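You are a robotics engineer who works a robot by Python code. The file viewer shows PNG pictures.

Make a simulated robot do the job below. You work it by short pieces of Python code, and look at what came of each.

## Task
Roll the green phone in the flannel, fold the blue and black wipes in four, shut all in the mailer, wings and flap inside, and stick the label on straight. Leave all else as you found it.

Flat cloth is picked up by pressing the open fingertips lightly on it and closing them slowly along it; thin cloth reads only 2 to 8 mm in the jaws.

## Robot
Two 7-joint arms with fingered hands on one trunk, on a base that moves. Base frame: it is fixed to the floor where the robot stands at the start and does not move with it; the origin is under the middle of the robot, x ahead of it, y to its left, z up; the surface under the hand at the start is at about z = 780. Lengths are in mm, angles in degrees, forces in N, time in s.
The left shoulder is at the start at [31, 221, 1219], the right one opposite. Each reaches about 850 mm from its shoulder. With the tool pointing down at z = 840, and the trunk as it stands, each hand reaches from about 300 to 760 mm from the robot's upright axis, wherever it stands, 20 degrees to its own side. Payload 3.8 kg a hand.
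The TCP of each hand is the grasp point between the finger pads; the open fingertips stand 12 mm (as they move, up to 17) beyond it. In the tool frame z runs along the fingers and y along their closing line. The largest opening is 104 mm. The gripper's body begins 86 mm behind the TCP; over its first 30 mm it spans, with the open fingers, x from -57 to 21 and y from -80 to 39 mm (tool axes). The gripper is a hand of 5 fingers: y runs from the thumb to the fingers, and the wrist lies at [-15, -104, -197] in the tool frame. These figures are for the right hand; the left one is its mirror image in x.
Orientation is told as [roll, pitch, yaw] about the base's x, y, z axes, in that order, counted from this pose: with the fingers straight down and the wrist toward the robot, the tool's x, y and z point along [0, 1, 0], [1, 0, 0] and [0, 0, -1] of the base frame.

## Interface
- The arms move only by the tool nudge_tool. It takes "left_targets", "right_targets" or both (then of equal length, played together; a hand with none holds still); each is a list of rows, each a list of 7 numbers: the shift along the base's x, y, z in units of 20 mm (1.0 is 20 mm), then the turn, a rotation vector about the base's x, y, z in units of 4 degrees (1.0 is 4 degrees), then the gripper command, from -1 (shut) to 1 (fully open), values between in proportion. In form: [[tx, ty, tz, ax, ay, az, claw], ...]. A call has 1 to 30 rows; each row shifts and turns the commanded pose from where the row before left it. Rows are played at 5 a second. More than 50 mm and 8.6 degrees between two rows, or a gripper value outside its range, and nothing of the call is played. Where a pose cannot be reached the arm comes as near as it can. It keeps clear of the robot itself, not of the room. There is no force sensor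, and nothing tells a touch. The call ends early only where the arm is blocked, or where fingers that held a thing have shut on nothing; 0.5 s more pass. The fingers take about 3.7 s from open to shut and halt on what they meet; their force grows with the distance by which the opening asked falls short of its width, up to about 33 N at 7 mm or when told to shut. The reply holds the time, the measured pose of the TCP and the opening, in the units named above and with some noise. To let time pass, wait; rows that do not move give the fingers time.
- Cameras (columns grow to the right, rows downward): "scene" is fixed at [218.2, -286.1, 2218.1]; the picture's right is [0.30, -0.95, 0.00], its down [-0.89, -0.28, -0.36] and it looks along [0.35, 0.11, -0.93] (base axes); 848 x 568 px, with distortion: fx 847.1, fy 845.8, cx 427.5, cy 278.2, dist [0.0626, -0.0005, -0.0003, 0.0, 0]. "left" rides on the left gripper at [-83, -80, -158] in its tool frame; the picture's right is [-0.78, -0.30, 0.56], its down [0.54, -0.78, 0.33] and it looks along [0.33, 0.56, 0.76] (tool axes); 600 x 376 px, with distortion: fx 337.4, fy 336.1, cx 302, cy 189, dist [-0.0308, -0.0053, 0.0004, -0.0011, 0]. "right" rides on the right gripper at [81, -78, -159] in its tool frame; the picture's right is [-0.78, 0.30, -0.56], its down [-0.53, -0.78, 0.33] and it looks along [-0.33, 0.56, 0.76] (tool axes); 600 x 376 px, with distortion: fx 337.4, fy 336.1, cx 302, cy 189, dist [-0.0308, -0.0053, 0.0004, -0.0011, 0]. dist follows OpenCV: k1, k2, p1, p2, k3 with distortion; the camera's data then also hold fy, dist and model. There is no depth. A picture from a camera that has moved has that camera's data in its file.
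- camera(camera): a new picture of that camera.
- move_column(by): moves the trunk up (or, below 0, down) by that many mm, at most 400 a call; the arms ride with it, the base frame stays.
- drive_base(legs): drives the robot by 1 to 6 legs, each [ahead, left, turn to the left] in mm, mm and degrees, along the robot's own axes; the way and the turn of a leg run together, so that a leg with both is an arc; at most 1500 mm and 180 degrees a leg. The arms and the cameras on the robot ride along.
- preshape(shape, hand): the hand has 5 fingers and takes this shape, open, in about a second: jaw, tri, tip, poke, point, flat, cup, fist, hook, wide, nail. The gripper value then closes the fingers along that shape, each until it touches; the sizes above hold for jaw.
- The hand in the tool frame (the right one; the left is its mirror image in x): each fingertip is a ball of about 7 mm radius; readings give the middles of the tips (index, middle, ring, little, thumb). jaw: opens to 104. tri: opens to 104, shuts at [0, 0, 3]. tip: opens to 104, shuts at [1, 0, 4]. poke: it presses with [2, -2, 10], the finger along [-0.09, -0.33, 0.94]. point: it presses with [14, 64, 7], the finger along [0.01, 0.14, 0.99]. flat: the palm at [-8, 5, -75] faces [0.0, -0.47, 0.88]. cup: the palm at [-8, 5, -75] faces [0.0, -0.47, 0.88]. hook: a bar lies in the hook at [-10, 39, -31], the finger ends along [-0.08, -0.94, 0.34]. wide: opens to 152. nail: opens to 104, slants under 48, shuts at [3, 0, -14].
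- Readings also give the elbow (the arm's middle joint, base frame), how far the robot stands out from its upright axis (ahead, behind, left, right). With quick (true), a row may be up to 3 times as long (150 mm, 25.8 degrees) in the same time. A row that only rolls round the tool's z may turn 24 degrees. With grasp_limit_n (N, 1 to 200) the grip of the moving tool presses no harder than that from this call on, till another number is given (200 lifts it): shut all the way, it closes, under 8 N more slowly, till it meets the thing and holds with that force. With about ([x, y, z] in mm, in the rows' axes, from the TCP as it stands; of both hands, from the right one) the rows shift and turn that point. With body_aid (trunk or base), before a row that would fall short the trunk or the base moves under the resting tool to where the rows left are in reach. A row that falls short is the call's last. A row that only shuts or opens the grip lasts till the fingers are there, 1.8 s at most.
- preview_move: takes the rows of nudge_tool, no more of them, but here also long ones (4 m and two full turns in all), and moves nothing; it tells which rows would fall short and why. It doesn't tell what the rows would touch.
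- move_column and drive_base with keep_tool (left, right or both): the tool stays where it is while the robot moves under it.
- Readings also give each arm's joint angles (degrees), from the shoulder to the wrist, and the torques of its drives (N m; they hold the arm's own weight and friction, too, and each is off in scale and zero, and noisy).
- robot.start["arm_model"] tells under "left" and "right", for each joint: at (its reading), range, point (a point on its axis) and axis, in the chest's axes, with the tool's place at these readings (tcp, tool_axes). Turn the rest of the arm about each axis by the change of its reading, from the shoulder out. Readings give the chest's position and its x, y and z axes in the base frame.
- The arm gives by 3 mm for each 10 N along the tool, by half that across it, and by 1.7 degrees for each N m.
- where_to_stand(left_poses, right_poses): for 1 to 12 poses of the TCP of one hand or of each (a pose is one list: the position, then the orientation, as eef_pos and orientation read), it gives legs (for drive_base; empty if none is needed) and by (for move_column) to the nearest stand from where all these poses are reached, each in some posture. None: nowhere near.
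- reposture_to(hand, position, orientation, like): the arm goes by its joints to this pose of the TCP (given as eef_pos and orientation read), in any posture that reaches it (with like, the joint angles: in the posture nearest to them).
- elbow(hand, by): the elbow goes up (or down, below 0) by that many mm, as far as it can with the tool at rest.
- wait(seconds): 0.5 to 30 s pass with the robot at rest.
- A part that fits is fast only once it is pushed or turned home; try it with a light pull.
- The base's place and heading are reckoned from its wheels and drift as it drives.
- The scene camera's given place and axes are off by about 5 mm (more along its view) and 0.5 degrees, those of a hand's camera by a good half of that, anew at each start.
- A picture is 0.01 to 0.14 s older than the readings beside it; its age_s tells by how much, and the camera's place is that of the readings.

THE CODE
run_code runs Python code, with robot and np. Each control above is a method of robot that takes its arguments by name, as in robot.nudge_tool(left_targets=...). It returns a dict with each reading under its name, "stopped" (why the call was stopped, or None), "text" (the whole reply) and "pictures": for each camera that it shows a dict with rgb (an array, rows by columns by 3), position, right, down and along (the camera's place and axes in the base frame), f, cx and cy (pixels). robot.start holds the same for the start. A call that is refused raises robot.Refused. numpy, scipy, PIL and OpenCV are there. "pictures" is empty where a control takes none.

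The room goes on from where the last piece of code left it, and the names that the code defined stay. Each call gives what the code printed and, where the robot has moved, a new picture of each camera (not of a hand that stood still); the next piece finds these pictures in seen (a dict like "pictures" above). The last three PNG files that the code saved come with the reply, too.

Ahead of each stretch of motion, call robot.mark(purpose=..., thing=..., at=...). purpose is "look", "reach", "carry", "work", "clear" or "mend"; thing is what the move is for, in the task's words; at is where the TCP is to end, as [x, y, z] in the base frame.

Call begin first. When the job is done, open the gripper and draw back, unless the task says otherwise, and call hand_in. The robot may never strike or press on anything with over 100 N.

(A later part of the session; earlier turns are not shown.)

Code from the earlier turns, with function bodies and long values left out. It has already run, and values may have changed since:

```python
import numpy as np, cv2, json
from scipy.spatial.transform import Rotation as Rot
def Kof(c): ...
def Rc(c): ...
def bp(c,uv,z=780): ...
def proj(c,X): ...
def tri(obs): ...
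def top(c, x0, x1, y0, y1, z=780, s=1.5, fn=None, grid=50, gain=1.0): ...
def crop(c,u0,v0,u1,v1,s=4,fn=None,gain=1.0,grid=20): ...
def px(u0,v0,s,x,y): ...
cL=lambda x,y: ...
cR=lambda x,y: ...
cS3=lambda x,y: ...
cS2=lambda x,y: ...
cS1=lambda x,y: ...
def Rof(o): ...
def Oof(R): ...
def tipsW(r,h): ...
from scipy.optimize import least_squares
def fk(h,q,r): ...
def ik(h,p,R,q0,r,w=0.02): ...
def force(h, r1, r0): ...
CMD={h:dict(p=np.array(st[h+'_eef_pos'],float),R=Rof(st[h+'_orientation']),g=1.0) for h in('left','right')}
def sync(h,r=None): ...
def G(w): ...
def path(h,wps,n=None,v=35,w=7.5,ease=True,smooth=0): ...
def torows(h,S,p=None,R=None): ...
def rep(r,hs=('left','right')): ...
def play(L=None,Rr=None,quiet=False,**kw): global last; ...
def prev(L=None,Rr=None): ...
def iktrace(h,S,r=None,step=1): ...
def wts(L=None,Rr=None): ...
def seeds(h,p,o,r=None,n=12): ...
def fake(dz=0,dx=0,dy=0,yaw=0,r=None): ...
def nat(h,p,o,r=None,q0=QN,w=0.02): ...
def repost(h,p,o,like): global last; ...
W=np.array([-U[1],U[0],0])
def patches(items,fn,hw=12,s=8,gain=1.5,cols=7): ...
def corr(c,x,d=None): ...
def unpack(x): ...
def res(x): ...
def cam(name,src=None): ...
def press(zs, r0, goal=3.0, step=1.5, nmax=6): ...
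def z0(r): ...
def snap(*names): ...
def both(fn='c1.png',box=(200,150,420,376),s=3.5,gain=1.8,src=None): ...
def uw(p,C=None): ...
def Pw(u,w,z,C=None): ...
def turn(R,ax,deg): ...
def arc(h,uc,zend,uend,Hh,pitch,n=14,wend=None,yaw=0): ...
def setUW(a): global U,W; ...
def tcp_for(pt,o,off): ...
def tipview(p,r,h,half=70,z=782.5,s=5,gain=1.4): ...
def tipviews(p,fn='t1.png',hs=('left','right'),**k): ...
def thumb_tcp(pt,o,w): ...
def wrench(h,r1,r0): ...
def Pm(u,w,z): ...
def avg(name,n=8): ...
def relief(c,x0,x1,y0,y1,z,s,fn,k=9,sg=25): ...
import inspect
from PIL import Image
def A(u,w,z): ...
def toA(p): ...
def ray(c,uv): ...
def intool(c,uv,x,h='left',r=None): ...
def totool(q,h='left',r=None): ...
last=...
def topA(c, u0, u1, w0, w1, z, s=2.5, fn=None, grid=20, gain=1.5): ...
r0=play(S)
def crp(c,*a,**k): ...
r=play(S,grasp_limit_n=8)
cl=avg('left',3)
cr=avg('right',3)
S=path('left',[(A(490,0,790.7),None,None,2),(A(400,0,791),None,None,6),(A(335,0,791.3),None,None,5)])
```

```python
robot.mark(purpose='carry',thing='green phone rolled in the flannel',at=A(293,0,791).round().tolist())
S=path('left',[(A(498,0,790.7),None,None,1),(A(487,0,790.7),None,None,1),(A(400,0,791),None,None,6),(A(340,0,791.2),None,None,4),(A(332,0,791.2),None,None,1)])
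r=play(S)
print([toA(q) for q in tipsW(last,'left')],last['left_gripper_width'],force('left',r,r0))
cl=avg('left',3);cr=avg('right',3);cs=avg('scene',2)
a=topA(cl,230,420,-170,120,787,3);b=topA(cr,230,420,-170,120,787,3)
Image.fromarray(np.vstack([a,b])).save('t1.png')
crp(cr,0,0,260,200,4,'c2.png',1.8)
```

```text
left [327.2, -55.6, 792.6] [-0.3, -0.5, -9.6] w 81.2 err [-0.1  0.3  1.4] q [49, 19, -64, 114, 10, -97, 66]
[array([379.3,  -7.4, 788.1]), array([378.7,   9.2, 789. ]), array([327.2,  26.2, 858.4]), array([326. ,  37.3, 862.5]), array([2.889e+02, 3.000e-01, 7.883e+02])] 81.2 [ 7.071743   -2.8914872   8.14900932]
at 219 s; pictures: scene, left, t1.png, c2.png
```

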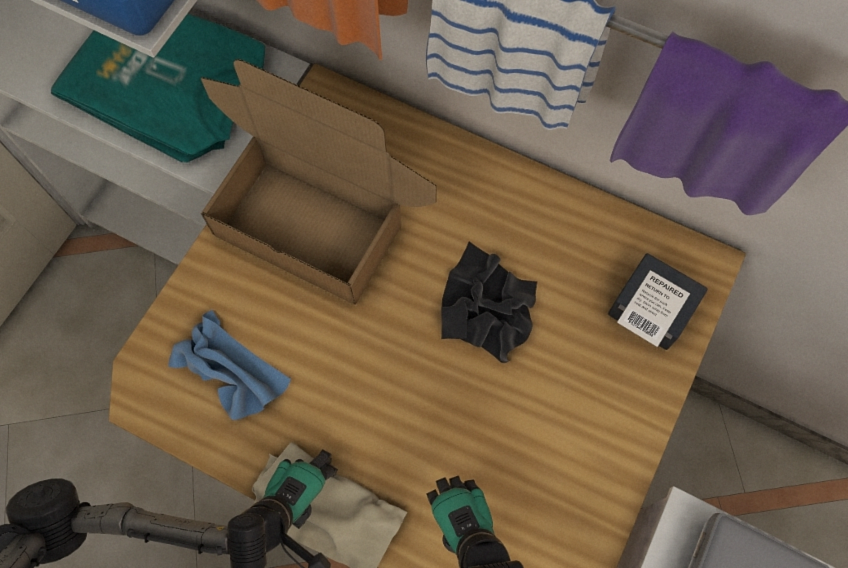

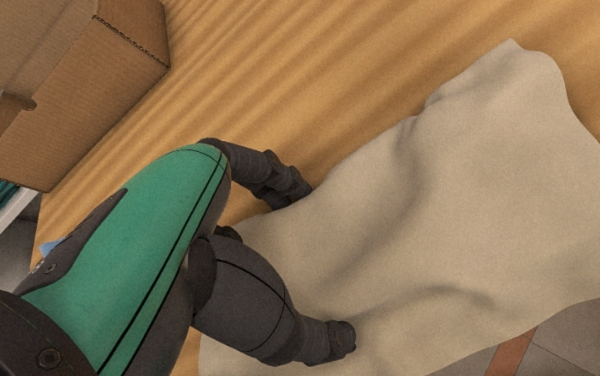

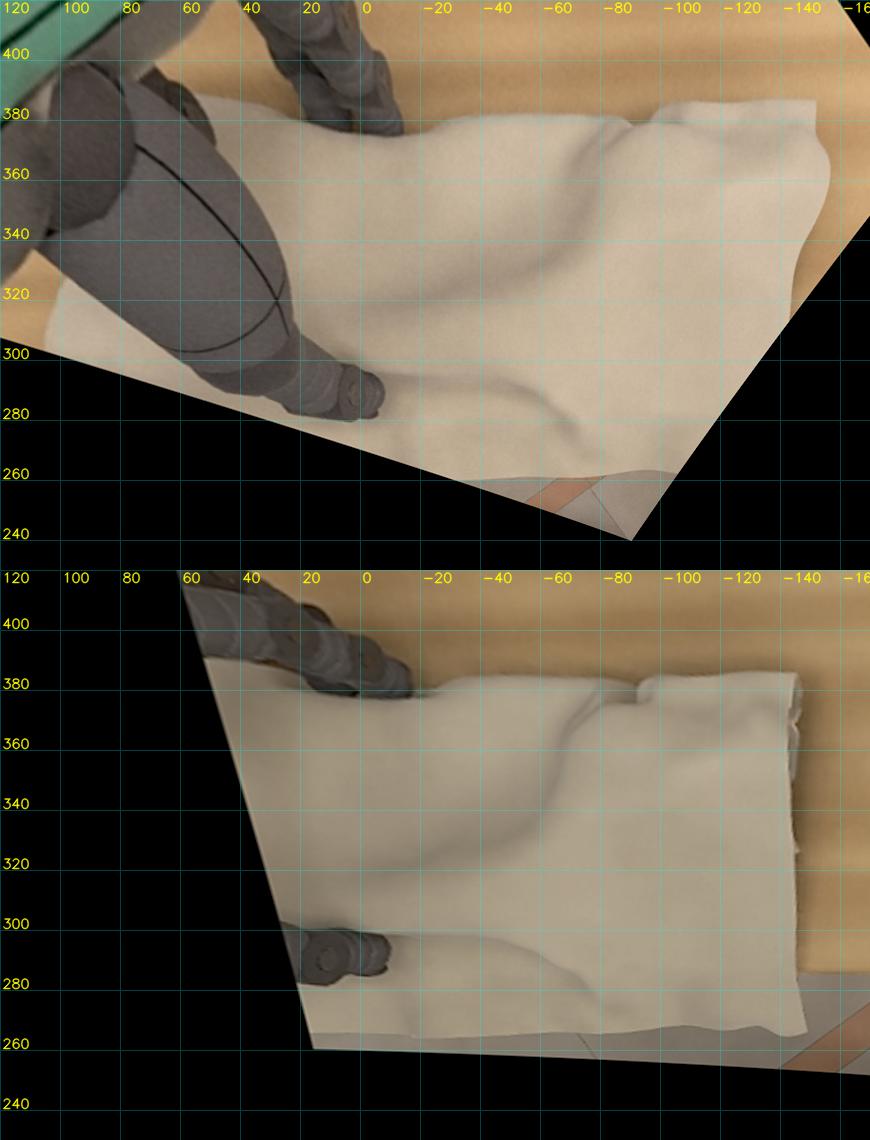

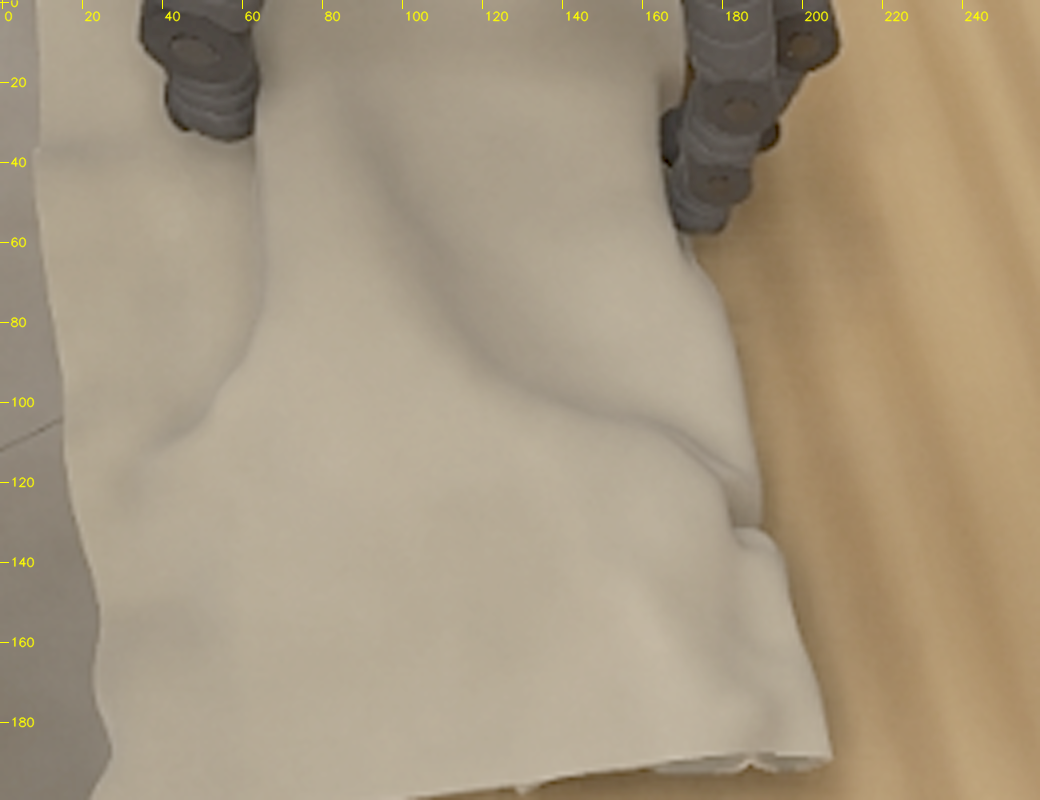

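```python
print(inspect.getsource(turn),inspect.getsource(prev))
def Rpoke(yr,pit=-35,tilt=-12): return Rot.from_rotvec(W*np.radians(tilt)).as_matrix()@Rof([0,pit,-9.7+yr])
for yr in (90,75,60):
    R=Rpoke(yr);p=tcp_for(A(266,-60,815),R,[0,-8,3]);print(yr,Oof(R).round(1),toA(p))
    SR=path('right',[(A(300,-130,860),Rof([0,-15,-9.7+50+(yr-50)/2]),G(15)),(p,R,-1)],smooth=1)
    iktrace('right',SR,step=4)
    for nm,q in [('idx',[6,7,4]),('mid',[-11,7,4]),('ring',[-27,8,0]),('lit',[-42,10,-12]),('pip',[6,41,-40]),('mcp',[20,41,-86]),('thb',[10,-80,-90]),('cam',[81,-78,-159])]: print('   ',nm,toA(p+R@np.array(q)),end='')
    print()
RL=Rof([0,-13,-9.7]);print('left cam',toA(A(294,0,782)+RL@np.array([-83,-80,-158])))
```

```text
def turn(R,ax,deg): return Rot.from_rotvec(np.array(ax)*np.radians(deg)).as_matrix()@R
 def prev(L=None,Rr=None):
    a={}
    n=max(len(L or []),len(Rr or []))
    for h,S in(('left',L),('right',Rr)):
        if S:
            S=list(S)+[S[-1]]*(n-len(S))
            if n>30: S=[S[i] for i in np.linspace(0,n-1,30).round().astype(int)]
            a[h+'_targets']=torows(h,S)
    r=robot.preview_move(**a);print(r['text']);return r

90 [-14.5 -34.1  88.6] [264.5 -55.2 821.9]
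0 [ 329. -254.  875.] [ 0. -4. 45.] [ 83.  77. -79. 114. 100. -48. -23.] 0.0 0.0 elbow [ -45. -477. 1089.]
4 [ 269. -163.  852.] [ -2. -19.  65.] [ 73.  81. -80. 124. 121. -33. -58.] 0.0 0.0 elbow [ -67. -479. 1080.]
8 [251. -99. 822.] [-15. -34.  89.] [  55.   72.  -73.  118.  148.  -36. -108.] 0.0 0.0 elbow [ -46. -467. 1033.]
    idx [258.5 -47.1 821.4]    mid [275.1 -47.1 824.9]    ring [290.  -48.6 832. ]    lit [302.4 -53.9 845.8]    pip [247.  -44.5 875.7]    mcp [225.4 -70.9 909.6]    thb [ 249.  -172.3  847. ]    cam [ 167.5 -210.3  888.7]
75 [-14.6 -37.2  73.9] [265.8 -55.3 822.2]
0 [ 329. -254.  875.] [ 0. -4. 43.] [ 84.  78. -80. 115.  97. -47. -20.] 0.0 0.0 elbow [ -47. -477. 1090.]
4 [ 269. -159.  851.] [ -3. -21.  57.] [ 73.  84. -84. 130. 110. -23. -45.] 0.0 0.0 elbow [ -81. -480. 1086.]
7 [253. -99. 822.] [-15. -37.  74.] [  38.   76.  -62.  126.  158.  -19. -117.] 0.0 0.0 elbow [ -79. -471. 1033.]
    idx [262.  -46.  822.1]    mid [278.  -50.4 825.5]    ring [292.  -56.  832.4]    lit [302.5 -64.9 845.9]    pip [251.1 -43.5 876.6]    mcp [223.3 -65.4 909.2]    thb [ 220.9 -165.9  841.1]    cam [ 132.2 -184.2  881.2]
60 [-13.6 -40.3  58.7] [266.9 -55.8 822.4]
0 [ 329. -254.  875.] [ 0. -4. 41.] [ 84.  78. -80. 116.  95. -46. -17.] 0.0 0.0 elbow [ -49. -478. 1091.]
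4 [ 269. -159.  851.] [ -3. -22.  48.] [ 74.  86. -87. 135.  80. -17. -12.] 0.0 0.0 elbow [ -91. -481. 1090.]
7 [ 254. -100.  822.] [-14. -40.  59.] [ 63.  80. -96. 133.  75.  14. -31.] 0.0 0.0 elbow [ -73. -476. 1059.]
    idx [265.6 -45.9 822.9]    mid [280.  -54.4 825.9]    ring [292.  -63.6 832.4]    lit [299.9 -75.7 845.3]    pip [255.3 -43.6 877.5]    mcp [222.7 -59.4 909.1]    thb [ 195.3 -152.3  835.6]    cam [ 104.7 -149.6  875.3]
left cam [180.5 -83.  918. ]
at 219 s; pictures: none, as the robot has not moved
```

```python
Rp=Rpoke(95,-38,-6)
ph=tcp_for(A(266,-105,822),Rp,[0,-8,3])
SL=path('left',[(A(328,0,792),None,None,1),(A(297,0,792.3),None,None,5),(A(291.5,0,792.3),None,None,2)])
SR=path('right',[(A(315,-165,865),Rof([0,-17,62]),G(22),4),(ph,Rp,-1,5)],smooth=1)
prev(SL,SR)
# preview of the final two-hand pose as well
SL2=SL+[[A(294,0,782),RL,SL[-1][2]]]*3;SR2=SR+[[tcp_for(A(266,-60,800),Rp,[0,-8,3]),Rp,-1]]*2
prev(SL2,SR2)
```

```text
every row is in reach
left fingertips at the last pose, as now bent (base frame): [[333.0, -65.0, 788.0], [336.0, -48.0, 789.0], [288.0, -24.0, 858.0], [288.0, -11.0, 862.0], [245.0, -42.0, 788.0]]
right fingertips at the last pose, as now bent (base frame): [[239.0, -117.0, 843.0], [256.0, -118.0, 845.0], [272.0, -121.0, 849.0], [285.0, -129.0, 862.0], [245.0, -166.0, 808.0]]
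every row is in reach
left fingertips at the last pose, as now bent (base frame): [[335.0, -65.0, 788.0], [338.0, -49.0, 789.0], [276.0, -22.0, 845.0], [275.0, -9.0, 849.0], [250.0, -42.0, 769.0]]
right fingertips at the last pose, as now bent (base frame): [[246.0, -72.0, 821.0], [263.0, -74.0, 823.0], [280.0, -77.0, 827.0], [293.0, -84.0, 840.0], [252.0, -121.0, 786.0]]
at 219 s; pictures: scene
```

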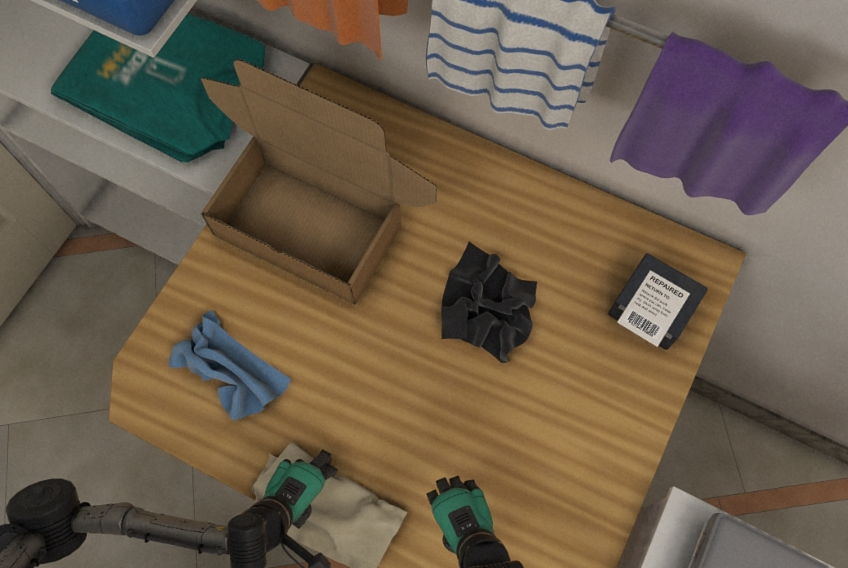

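```python
r=play(SL,SR)
print([toA(q) for q in tipsW(last,'left')[[0,1,4]]],last['left_gripper_width'])
print([toA(q) for q in tipsW(last,'right')],last['right_gripper_width'])
cl=avg('left',3);cr=avg('right',3)
a=topA(cl,200,380,-190,120,781.3,2.8);b=topA(cr,200,380,-190,120,781.3,2.8)
Image.fromarray(np.vstack([a,b])).save('t1.png')
crp(cr,100,0,450,300,3,'c2.png',1.8)
```

```text
left [287.8, -49.0, 792.2] [0.2, -0.5, -10.0] w 78.6 err [ 0.5  0.1 -0.1] q [46, 20, -67, 121, 6, -101, 68]
right [243.6, -143.8, 828.9] [-7.8, -37.5, 90.2] w 0.0 err [-0.5 -0.1 -0.3] q [59, 74, -75, 110, 156, -52, -110]
[array([339.3,  -7.8, 787.6]), array([338.8,   8.8, 788.6]), array([2.481e+02, 1.000e-01, 7.890e+02])] 78.6
[array([258.2, -95. , 828.3]), array([274. , -94.6, 829.1]), array([291.4, -94.2, 833.5]), array([305.3, -99.8, 846.3]), array([ 264.8, -104.8,  822.9])] 0.0
at 221 s; pictures: scene, right, left, t1.png, c2.png
```

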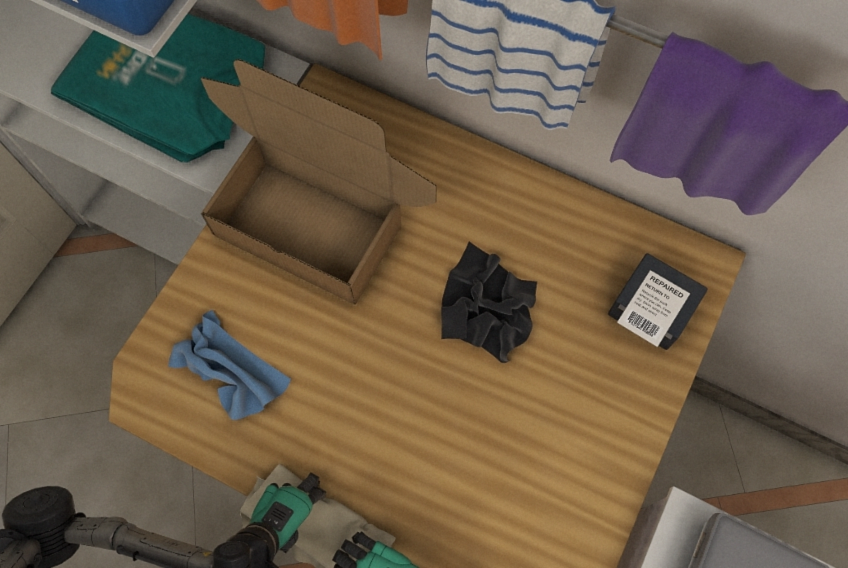

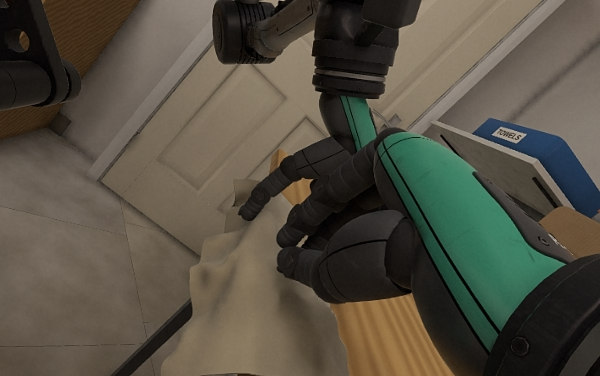

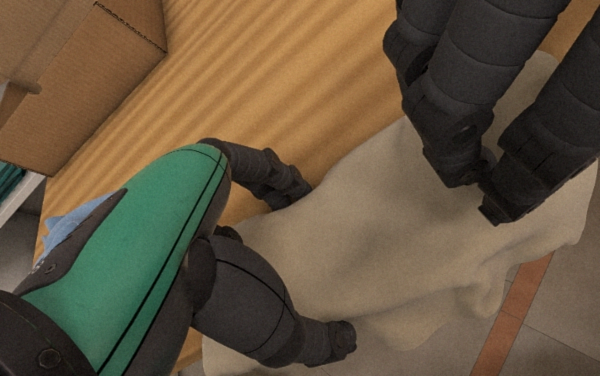

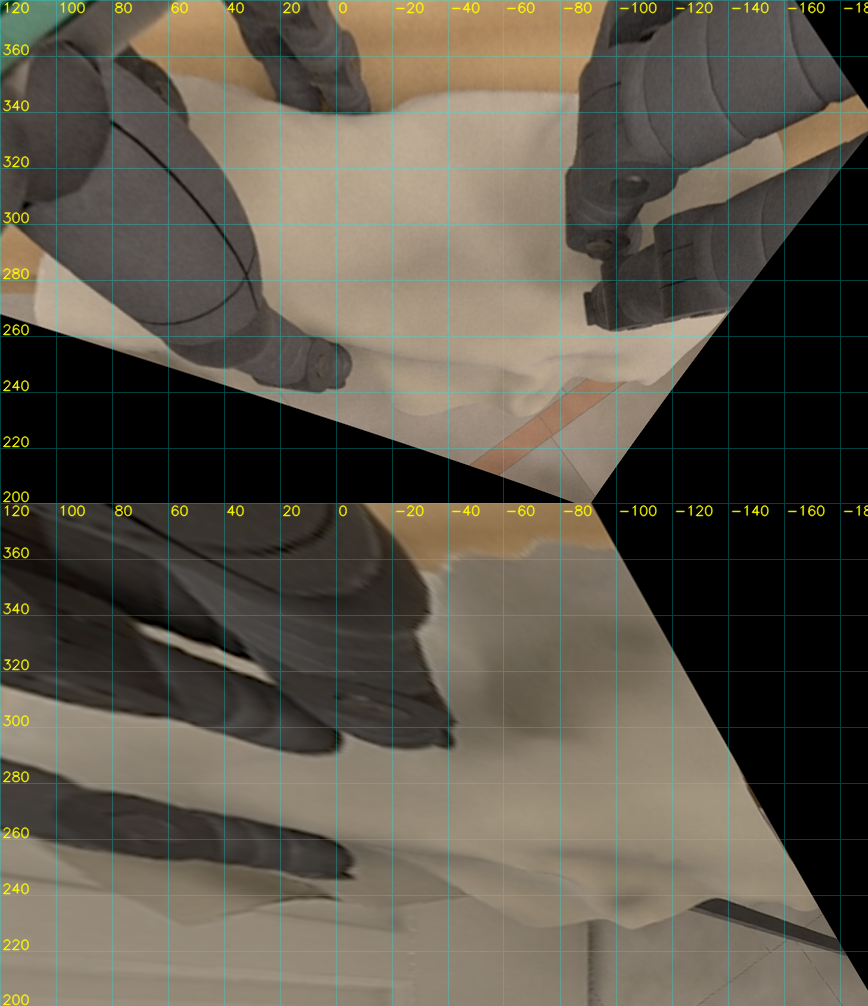

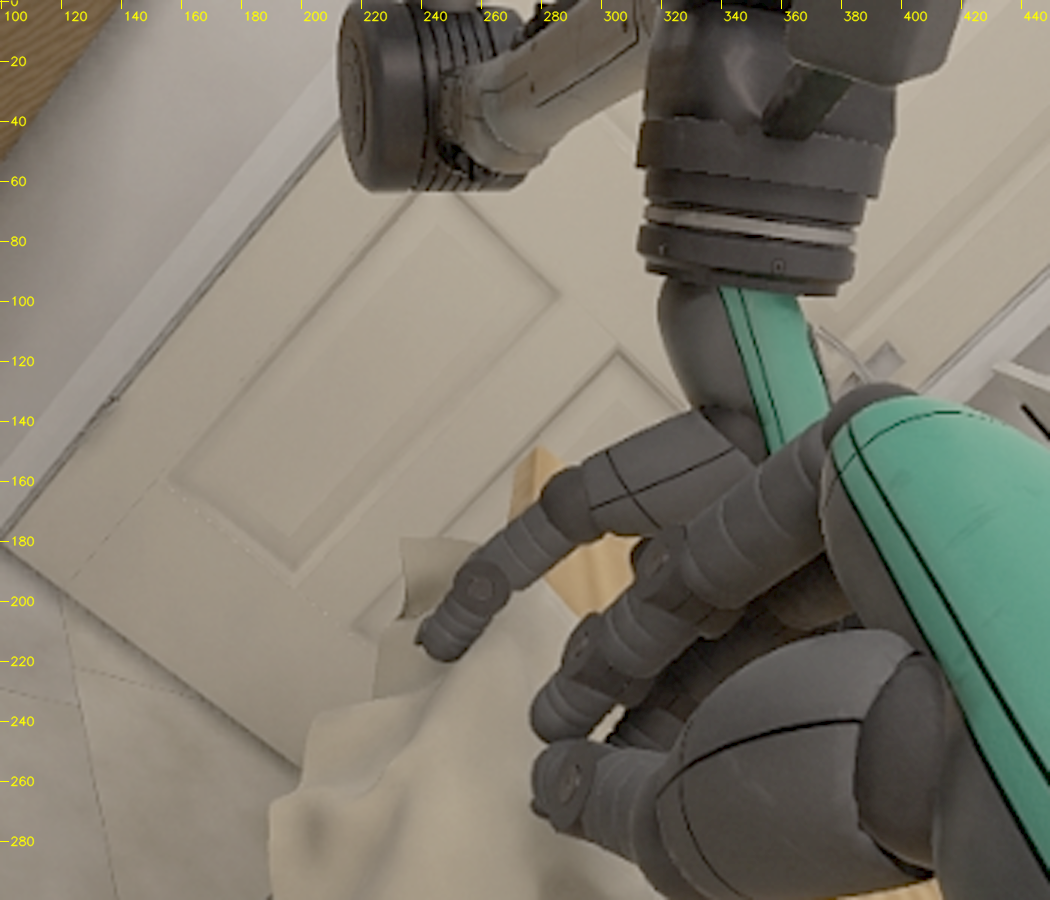

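```python
t=tri([(cl,(499,203)),(cr,(286,258))]);print(toA(t[0]),t[1],proj(cl,tipsW(last,'right')[4]),proj(cr,tipsW(last,'right')[4]))
print(toA(bp(cl,(499,203),822.9)))
robot.mark(purpose='work',thing='green phone rolled in the flannel',at=A(294,0,783).round().tolist())
gq=G(84)
RL=Rof([0,-13,-9.7])
pl=tcp_for(A(342,0,789.0),RL,[0,48.5,4.6]);print(toA(pl))
SL=path('left',[(A(292.5,0,792.3),None,gq,2),(None,None,gq,2),(pl,RL,gq,4)])
SR=path('right',[(tcp_for(A(266,-62,816),Rp,[0,-6,3]),Rp,-1,8)])
r=play(SL,SR)
print([toA(q) for q in tipsW(last,'left')[[0,1,4]]],last['left_gripper_width'])
print([toA(q) for q in tipsW(last,'right')],last['right_gripper_width'])
cl=avg('left',3);cr=avg('right',3)
crp(cl,200,100,520,376,3,'c1.png',1.6)
crp(cr,170,150,370,330,5,'c2.png',1.8)
```

```text
[264.  -95.2 817.7] [3.7, 3.7] [517.84300624 172.46200382] [287.49956713 259.23560655]
[258.5 -93.7 822.9]
[293.7  -0.  782.6]
left [290.1, -49.4, 782.5] [0.1, -13.0, -9.8] w 82.2 err [ 0.6  0.1 -0.1] q [45, 24, -75, 123, -9, -96, 75]
right [251.6, -102.5, 821.6] [-7.7, -37.4, 90.1] w 0.0 err [ 0.2  0.5 -0.4] q [59, 68, -76, 111, 152, -46, -107]
[array([343.1,  -7.7, 789.6]), array([342.9,   9.1, 790.1]), array([2.464e+02, 1.000e-01, 7.679e+02])] 82.2
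[array([258.6, -51.7, 821.3]), array([274.9, -52.5, 821.8]), array([292.4, -52.1, 826.2]), array([306.3, -59.2, 838.5]), array([266.6, -60.5, 817.5])] 0.0
at 223 s; pictures: scene, right, left, c1.png, c2.png
```

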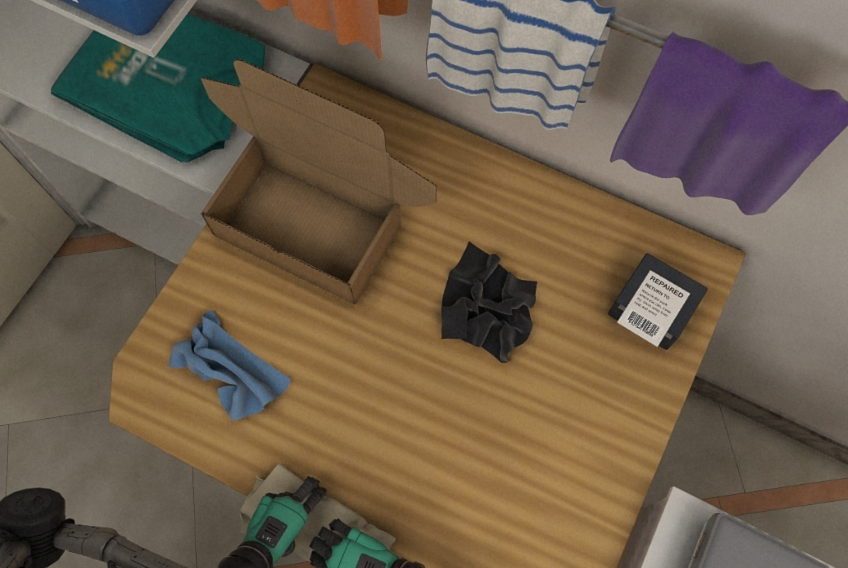

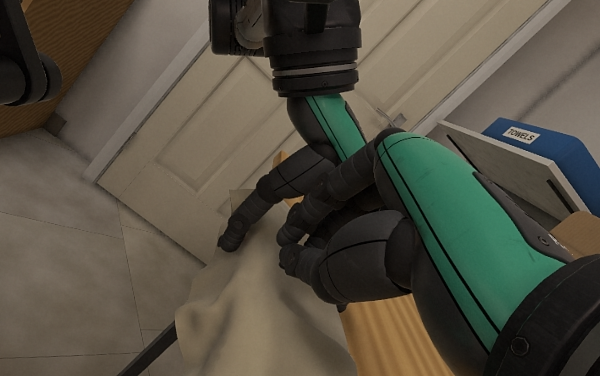

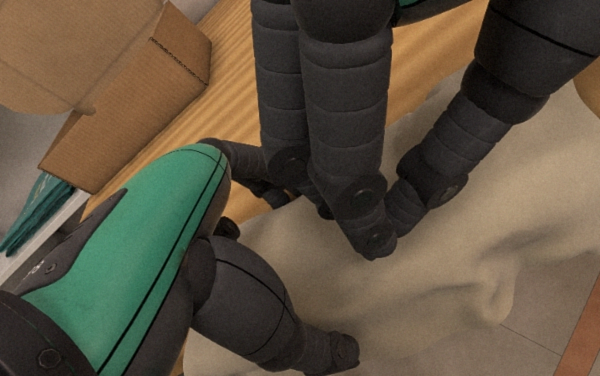

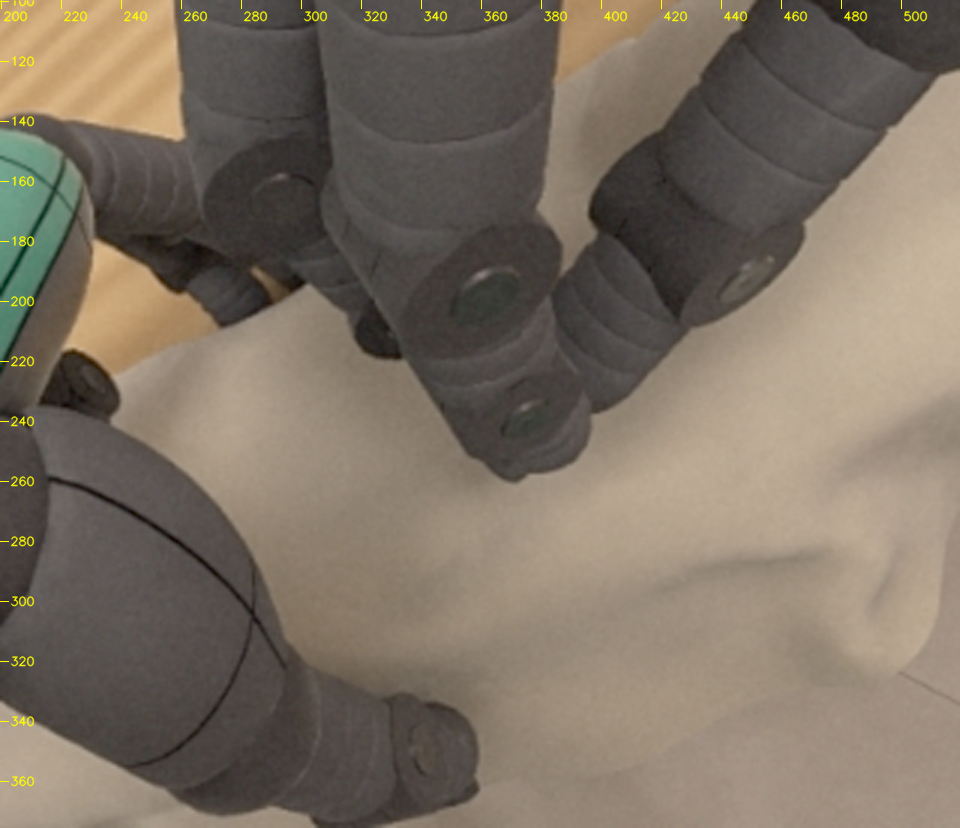

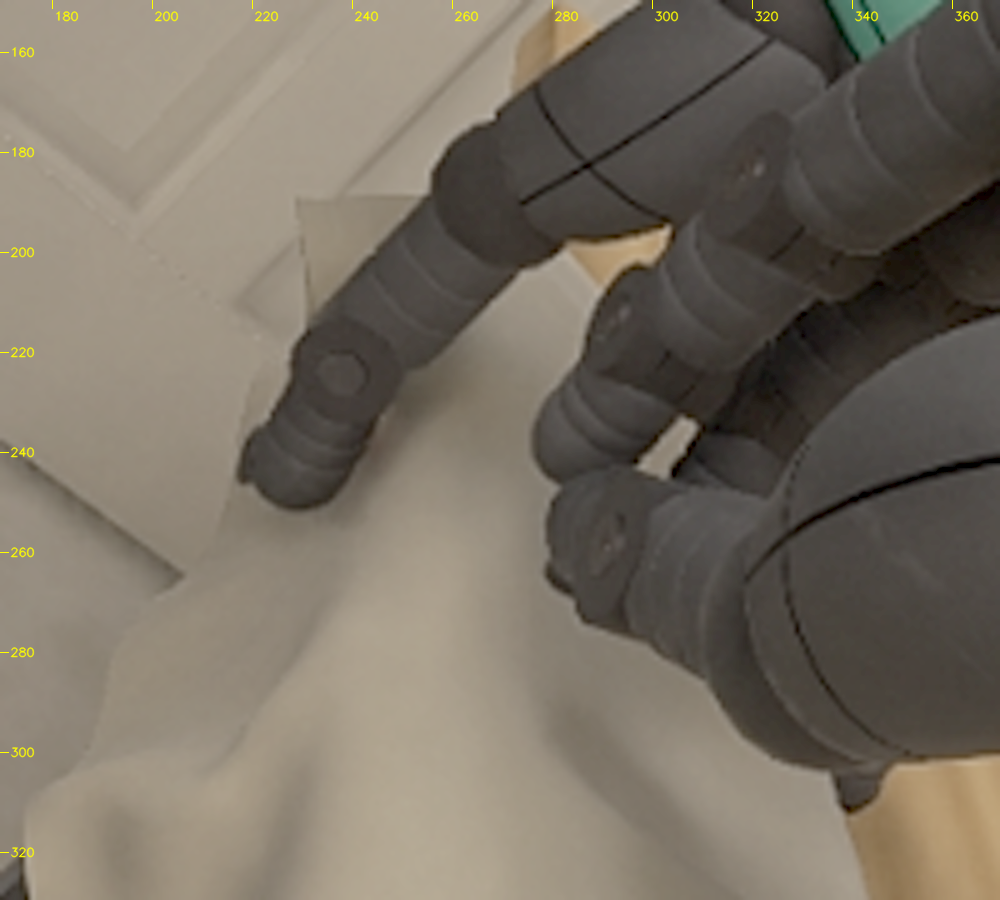

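```python
TL=tipsW(last,'left');TR=tipsW(last,'right')
obsL=[(TR[4],(397,218)),(TR[0],(376,238)),(TR[1],(331,204))]
obsR=[(TL[4],(229.5,242.5))]
for q,uv in obsL: print(proj(cl,q).round(1),uv)
print(proj(cr,TL[4]).round(1))
def f(d): return np.concatenate([proj(cl,q+d)-uv for q,uv in obsL]+[3*(proj(cr,q-d)-uv) for q,uv in obsR])
o=least_squares(f,np.zeros(3));print(toA(o.x),o.fun.round(1))
dLR=o.x
print([toA(q+dLR) for q in TR])
```

```text
[391.9 212.7] (397, 218)
[374.4 235.9] (376, 238)
[362.8 202.9] (331, 204)
[226.3 238.7]
[-2.1  2.3  1.3] [-9.8  0.3 -6.7  4.  27.   4.1 -7.9  1.3]
[array([256.5, -49.5, 822.6]), array([272.8, -50.3, 823.1]), array([290.3, -49.9, 827.5]), array([304.2, -56.9, 839.8]), array([264.5, -58.2, 818.8])]
at 223 s; pictures: none, as the robot has not moved
```

```python
def pk(z,u=266.5,w=-60): return tcp_for(A(u,w,z),Rp,[0,-6,3])
ims=[];imr=[]
def shot():
    global cl,cr
    cl=avg('left',3);cr=avg('right',3)
    ims.append(crp(cl,170,130,400,376,2,None,1.6));imr.append(crp(cr,170,150,400,376,2,None,1.8))
shot()
r=play(None,path('right',[(pk(801),None,None,3),(pk(798),None,None,1)]));print(toA(tipsW(last,'right')[4]));shot()
Image.fromarray(np.vstack([np.hstack(ims),np.hstack(imr)])).save('c1.png')
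```

```text
right [252.4, -101.0, 803.5] [-7.7, -37.4, 90.1] w 0.0 err [ 0.2  0.1 -0.5] q [54, 66, -73, 108, 150, -47, -107]
[265.5 -54.4 803.9]
at 224 s; pictures: scene, right, c1.png
```

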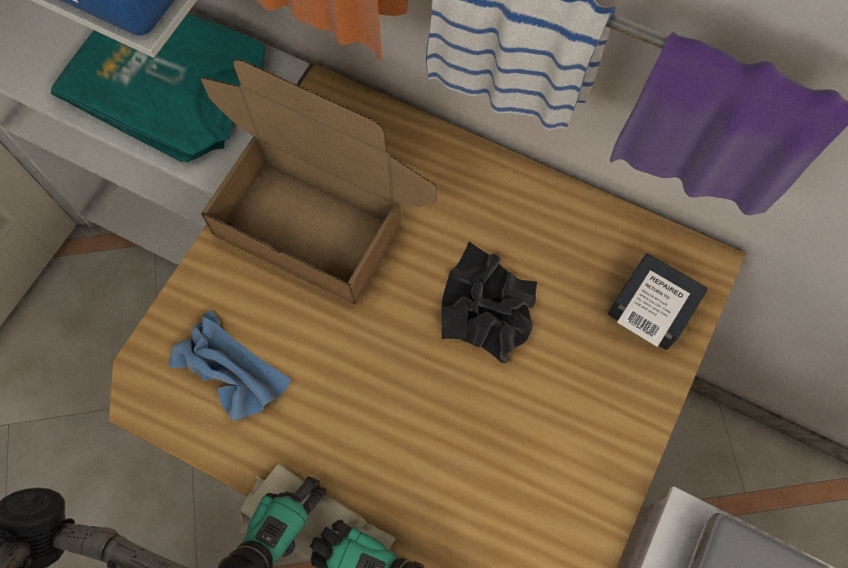

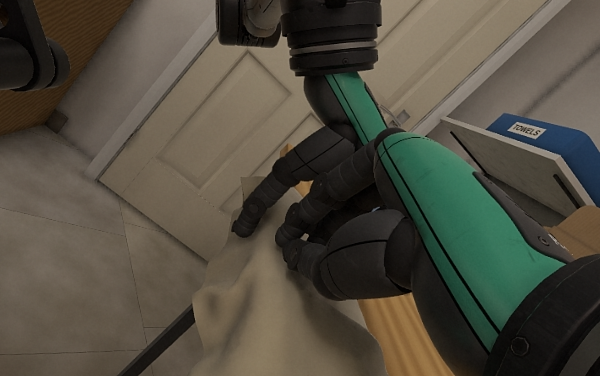

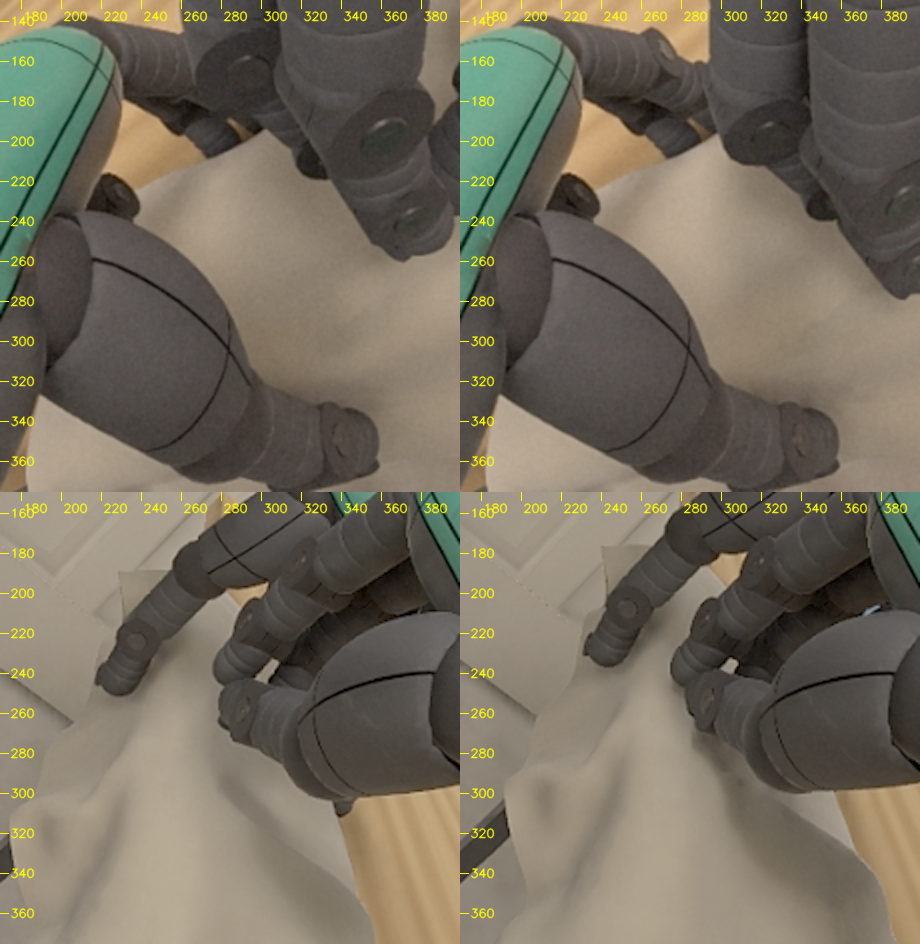

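```python
print(last['right_fingertips'],[toA(q) for q in tipsW(last,'right')])
rb=last
r=play(None,path('right',[(pk(794),None,None,2)]));print(last['right_fingertips'],[toA(q) for q in tipsW(last,'right')],force('right',r,rb));shot()
Image.fromarray(np.vstack([np.hstack(ims[-2:]),np.hstack(imr[-2:])])).save('c1.png')
```

```text
[[7.6, 6.2, 4.7], [-11.1, 1.9, 3.4], [-28.0, 0.7, 0.8], [-42.5, 2.2, -12.3], [0.0, 2.3, 1.3]] [array([257.6, -50. , 802.8]), array([276.6, -52.5, 803.2]), array([293.5, -53.5, 806.3]), array([307.2, -59.1, 819. ]), array([265.5, -54.4, 803.9])]
right [252.9, -100.9, 798.8] [-7.7, -37.4, 90.1] w 0.0 err [ 0.7  0.2 -1.2] q [54, 66, -73, 108, 150, -47, -108]
[[5.4, 7.1, 5.8], [-10.5, 1.6, 2.3], [-27.6, 0.3, 0.2], [-42.5, 2.2, -12.3], [-1.3, 3.3, -0.5]] [array([260.1, -48.2, 798. ]), array([276.5, -53.2, 799.1]), array([293.6, -54. , 801.8]), array([307.7, -58.9, 814.3]), array([267.1, -54.5, 801.3])] [-1.53833782 -1.9447188   1.32044781]
at 225 s; pictures: scene, right, c1.png
```

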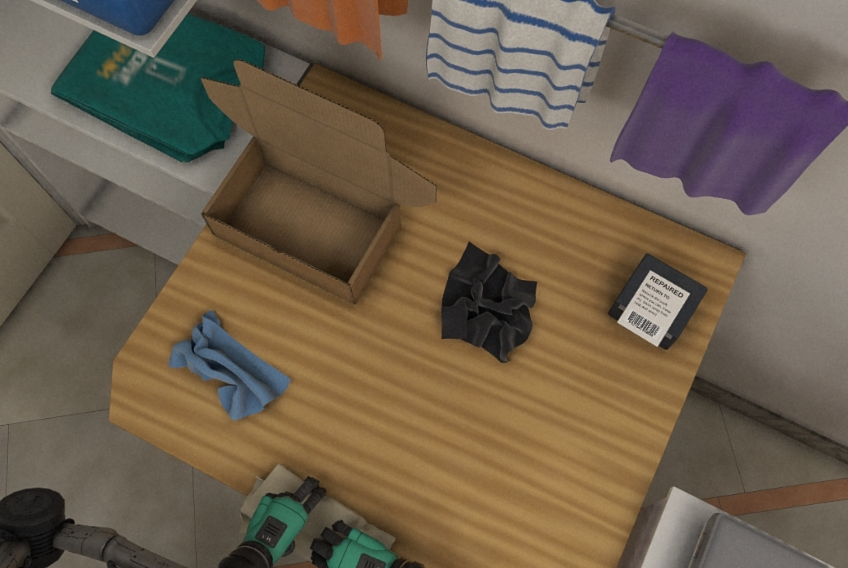

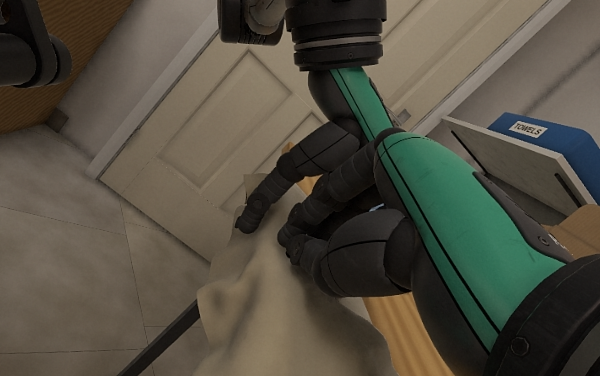

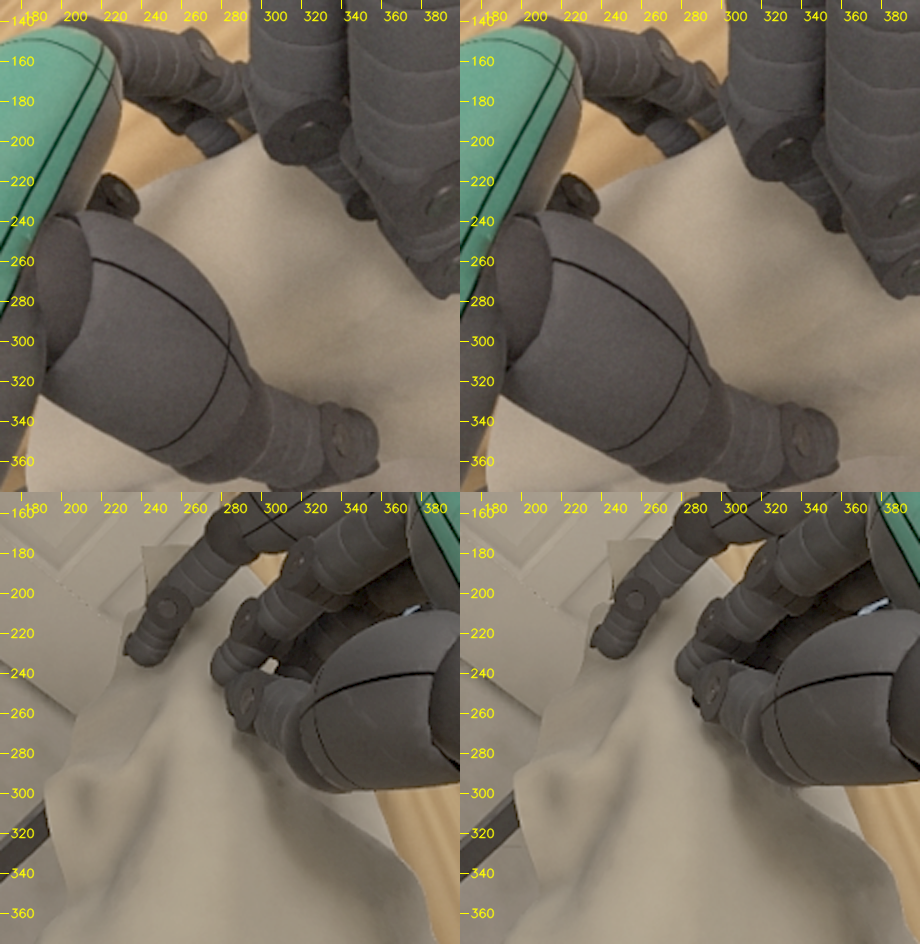

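```python
def rollR(deg,dz):
    c=A(283,-52,800);Q=Rot.from_rotvec(W*np.radians(deg)).as_matrix()
    return (c+Q@(CMD['right']['p']-c)+[0,0,dz],Q@CMD['right']['R'])
p1,R1=rollR(-8,-1)
SR=path('right',[(p1,R1,None,3)]);prev(None,SR)
r=play(None,SR);print([toA(q) for q in tipsW(last,'right')],force('right',r,rb));shot()
Image.fromarray(np.vstack([np.hstack(ims[-2:]),np.hstack(imr[-2:])])).save('c1.png')
Image.fromarray(cl['rgb'].astype(np.uint8)).save('c2.png')
```

```text
every row is in reach
right fingertips at the last pose, as now bent (base frame): [[248.0, -92.0, 795.0], [263.0, -98.0, 798.0], [280.0, -103.0, 803.0], [291.0, -110.0, 817.0], [253.0, -99.0, 798.0]]
right [253.0, -101.4, 796.9] [-17.3, -35.4, 95.8] w 0.0 err [ 0.6 -0.3  0.3] q [51, 67, -71, 110, 149, -44, -115]
[array([260.5, -48.7, 795.2]), array([276.6, -53.7, 798.6]), array([293.1, -54.5, 803.6]), array([305.4, -60.2, 817.2]), array([266.9, -54.9, 799.5])] [ 0.32993314 -0.55949661  1.38516904]
at 226 s; pictures: scene, right, c1.png, c2.png
```

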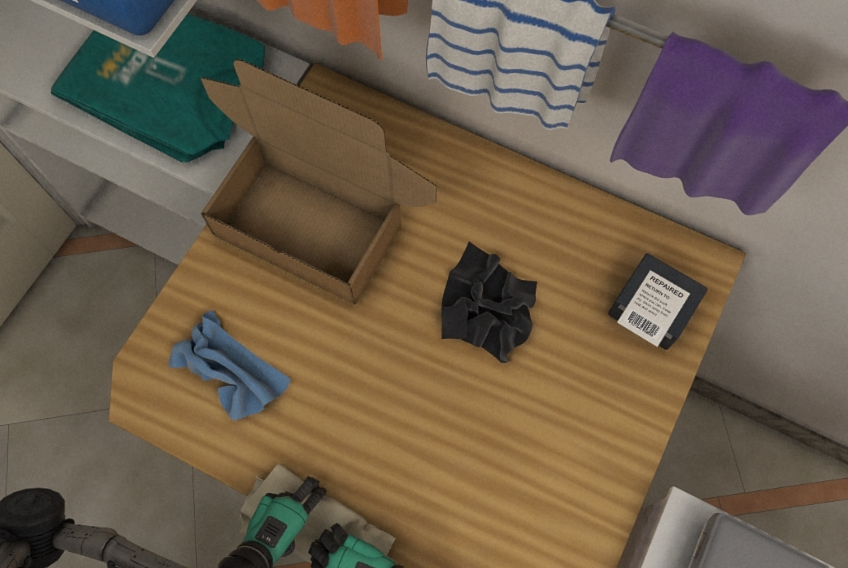

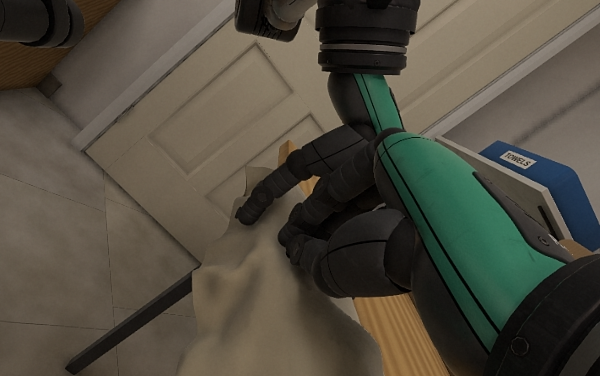

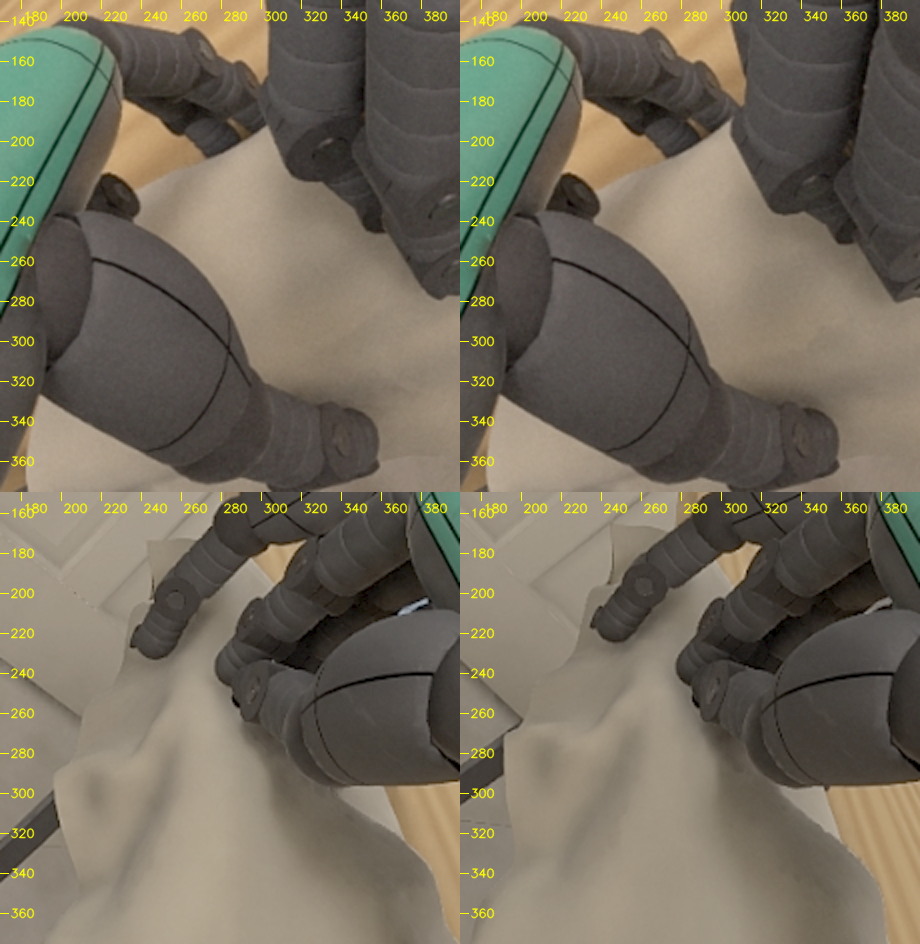

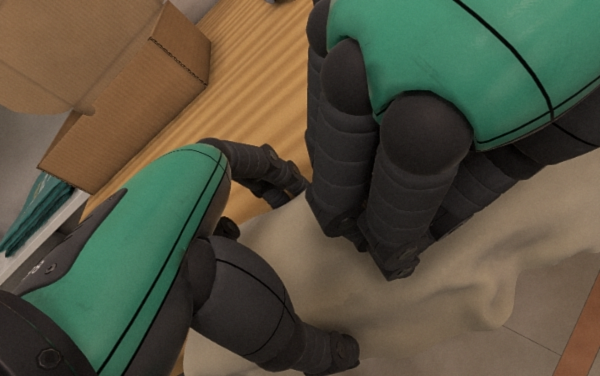

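```python
r=play(None,path('right',[(CMD['right']['p']+[0,0,-3.5],None,None,2)]));print([toA(q) for q in tipsW(last,'right')],force('right',r,rb));shot()
Image.fromarray(np.vstack([np.hstack(ims[-2:]),np.hstack(imr[-2:])])).save('c1.png')
print(last['right_fingertips'])
```

```text
right [251.8, -101.1, 793.6] [-17.3, -35.5, 95.9] w 0.0 err [-0.6 -0.   0.5] q [50, 67, -71, 110, 149, -44, -116]
[array([259.3, -48.6, 791.9]), array([275.3, -53.6, 795.3]), array([291.9, -54.4, 800.3]), array([304.2, -60.1, 813.9]), array([265.7, -54.8, 796.2])] [-2.33013203 -1.51482944  5.8010411 ]
[[5.4, 7.1, 5.8], [-10.5, 1.6, 2.3], [-27.6, 0.3, 0.2], [-42.3, 1.0, -12.2], [-1.3, 3.3, -0.5]]
at 227 s; pictures: scene, right, c1.png
```

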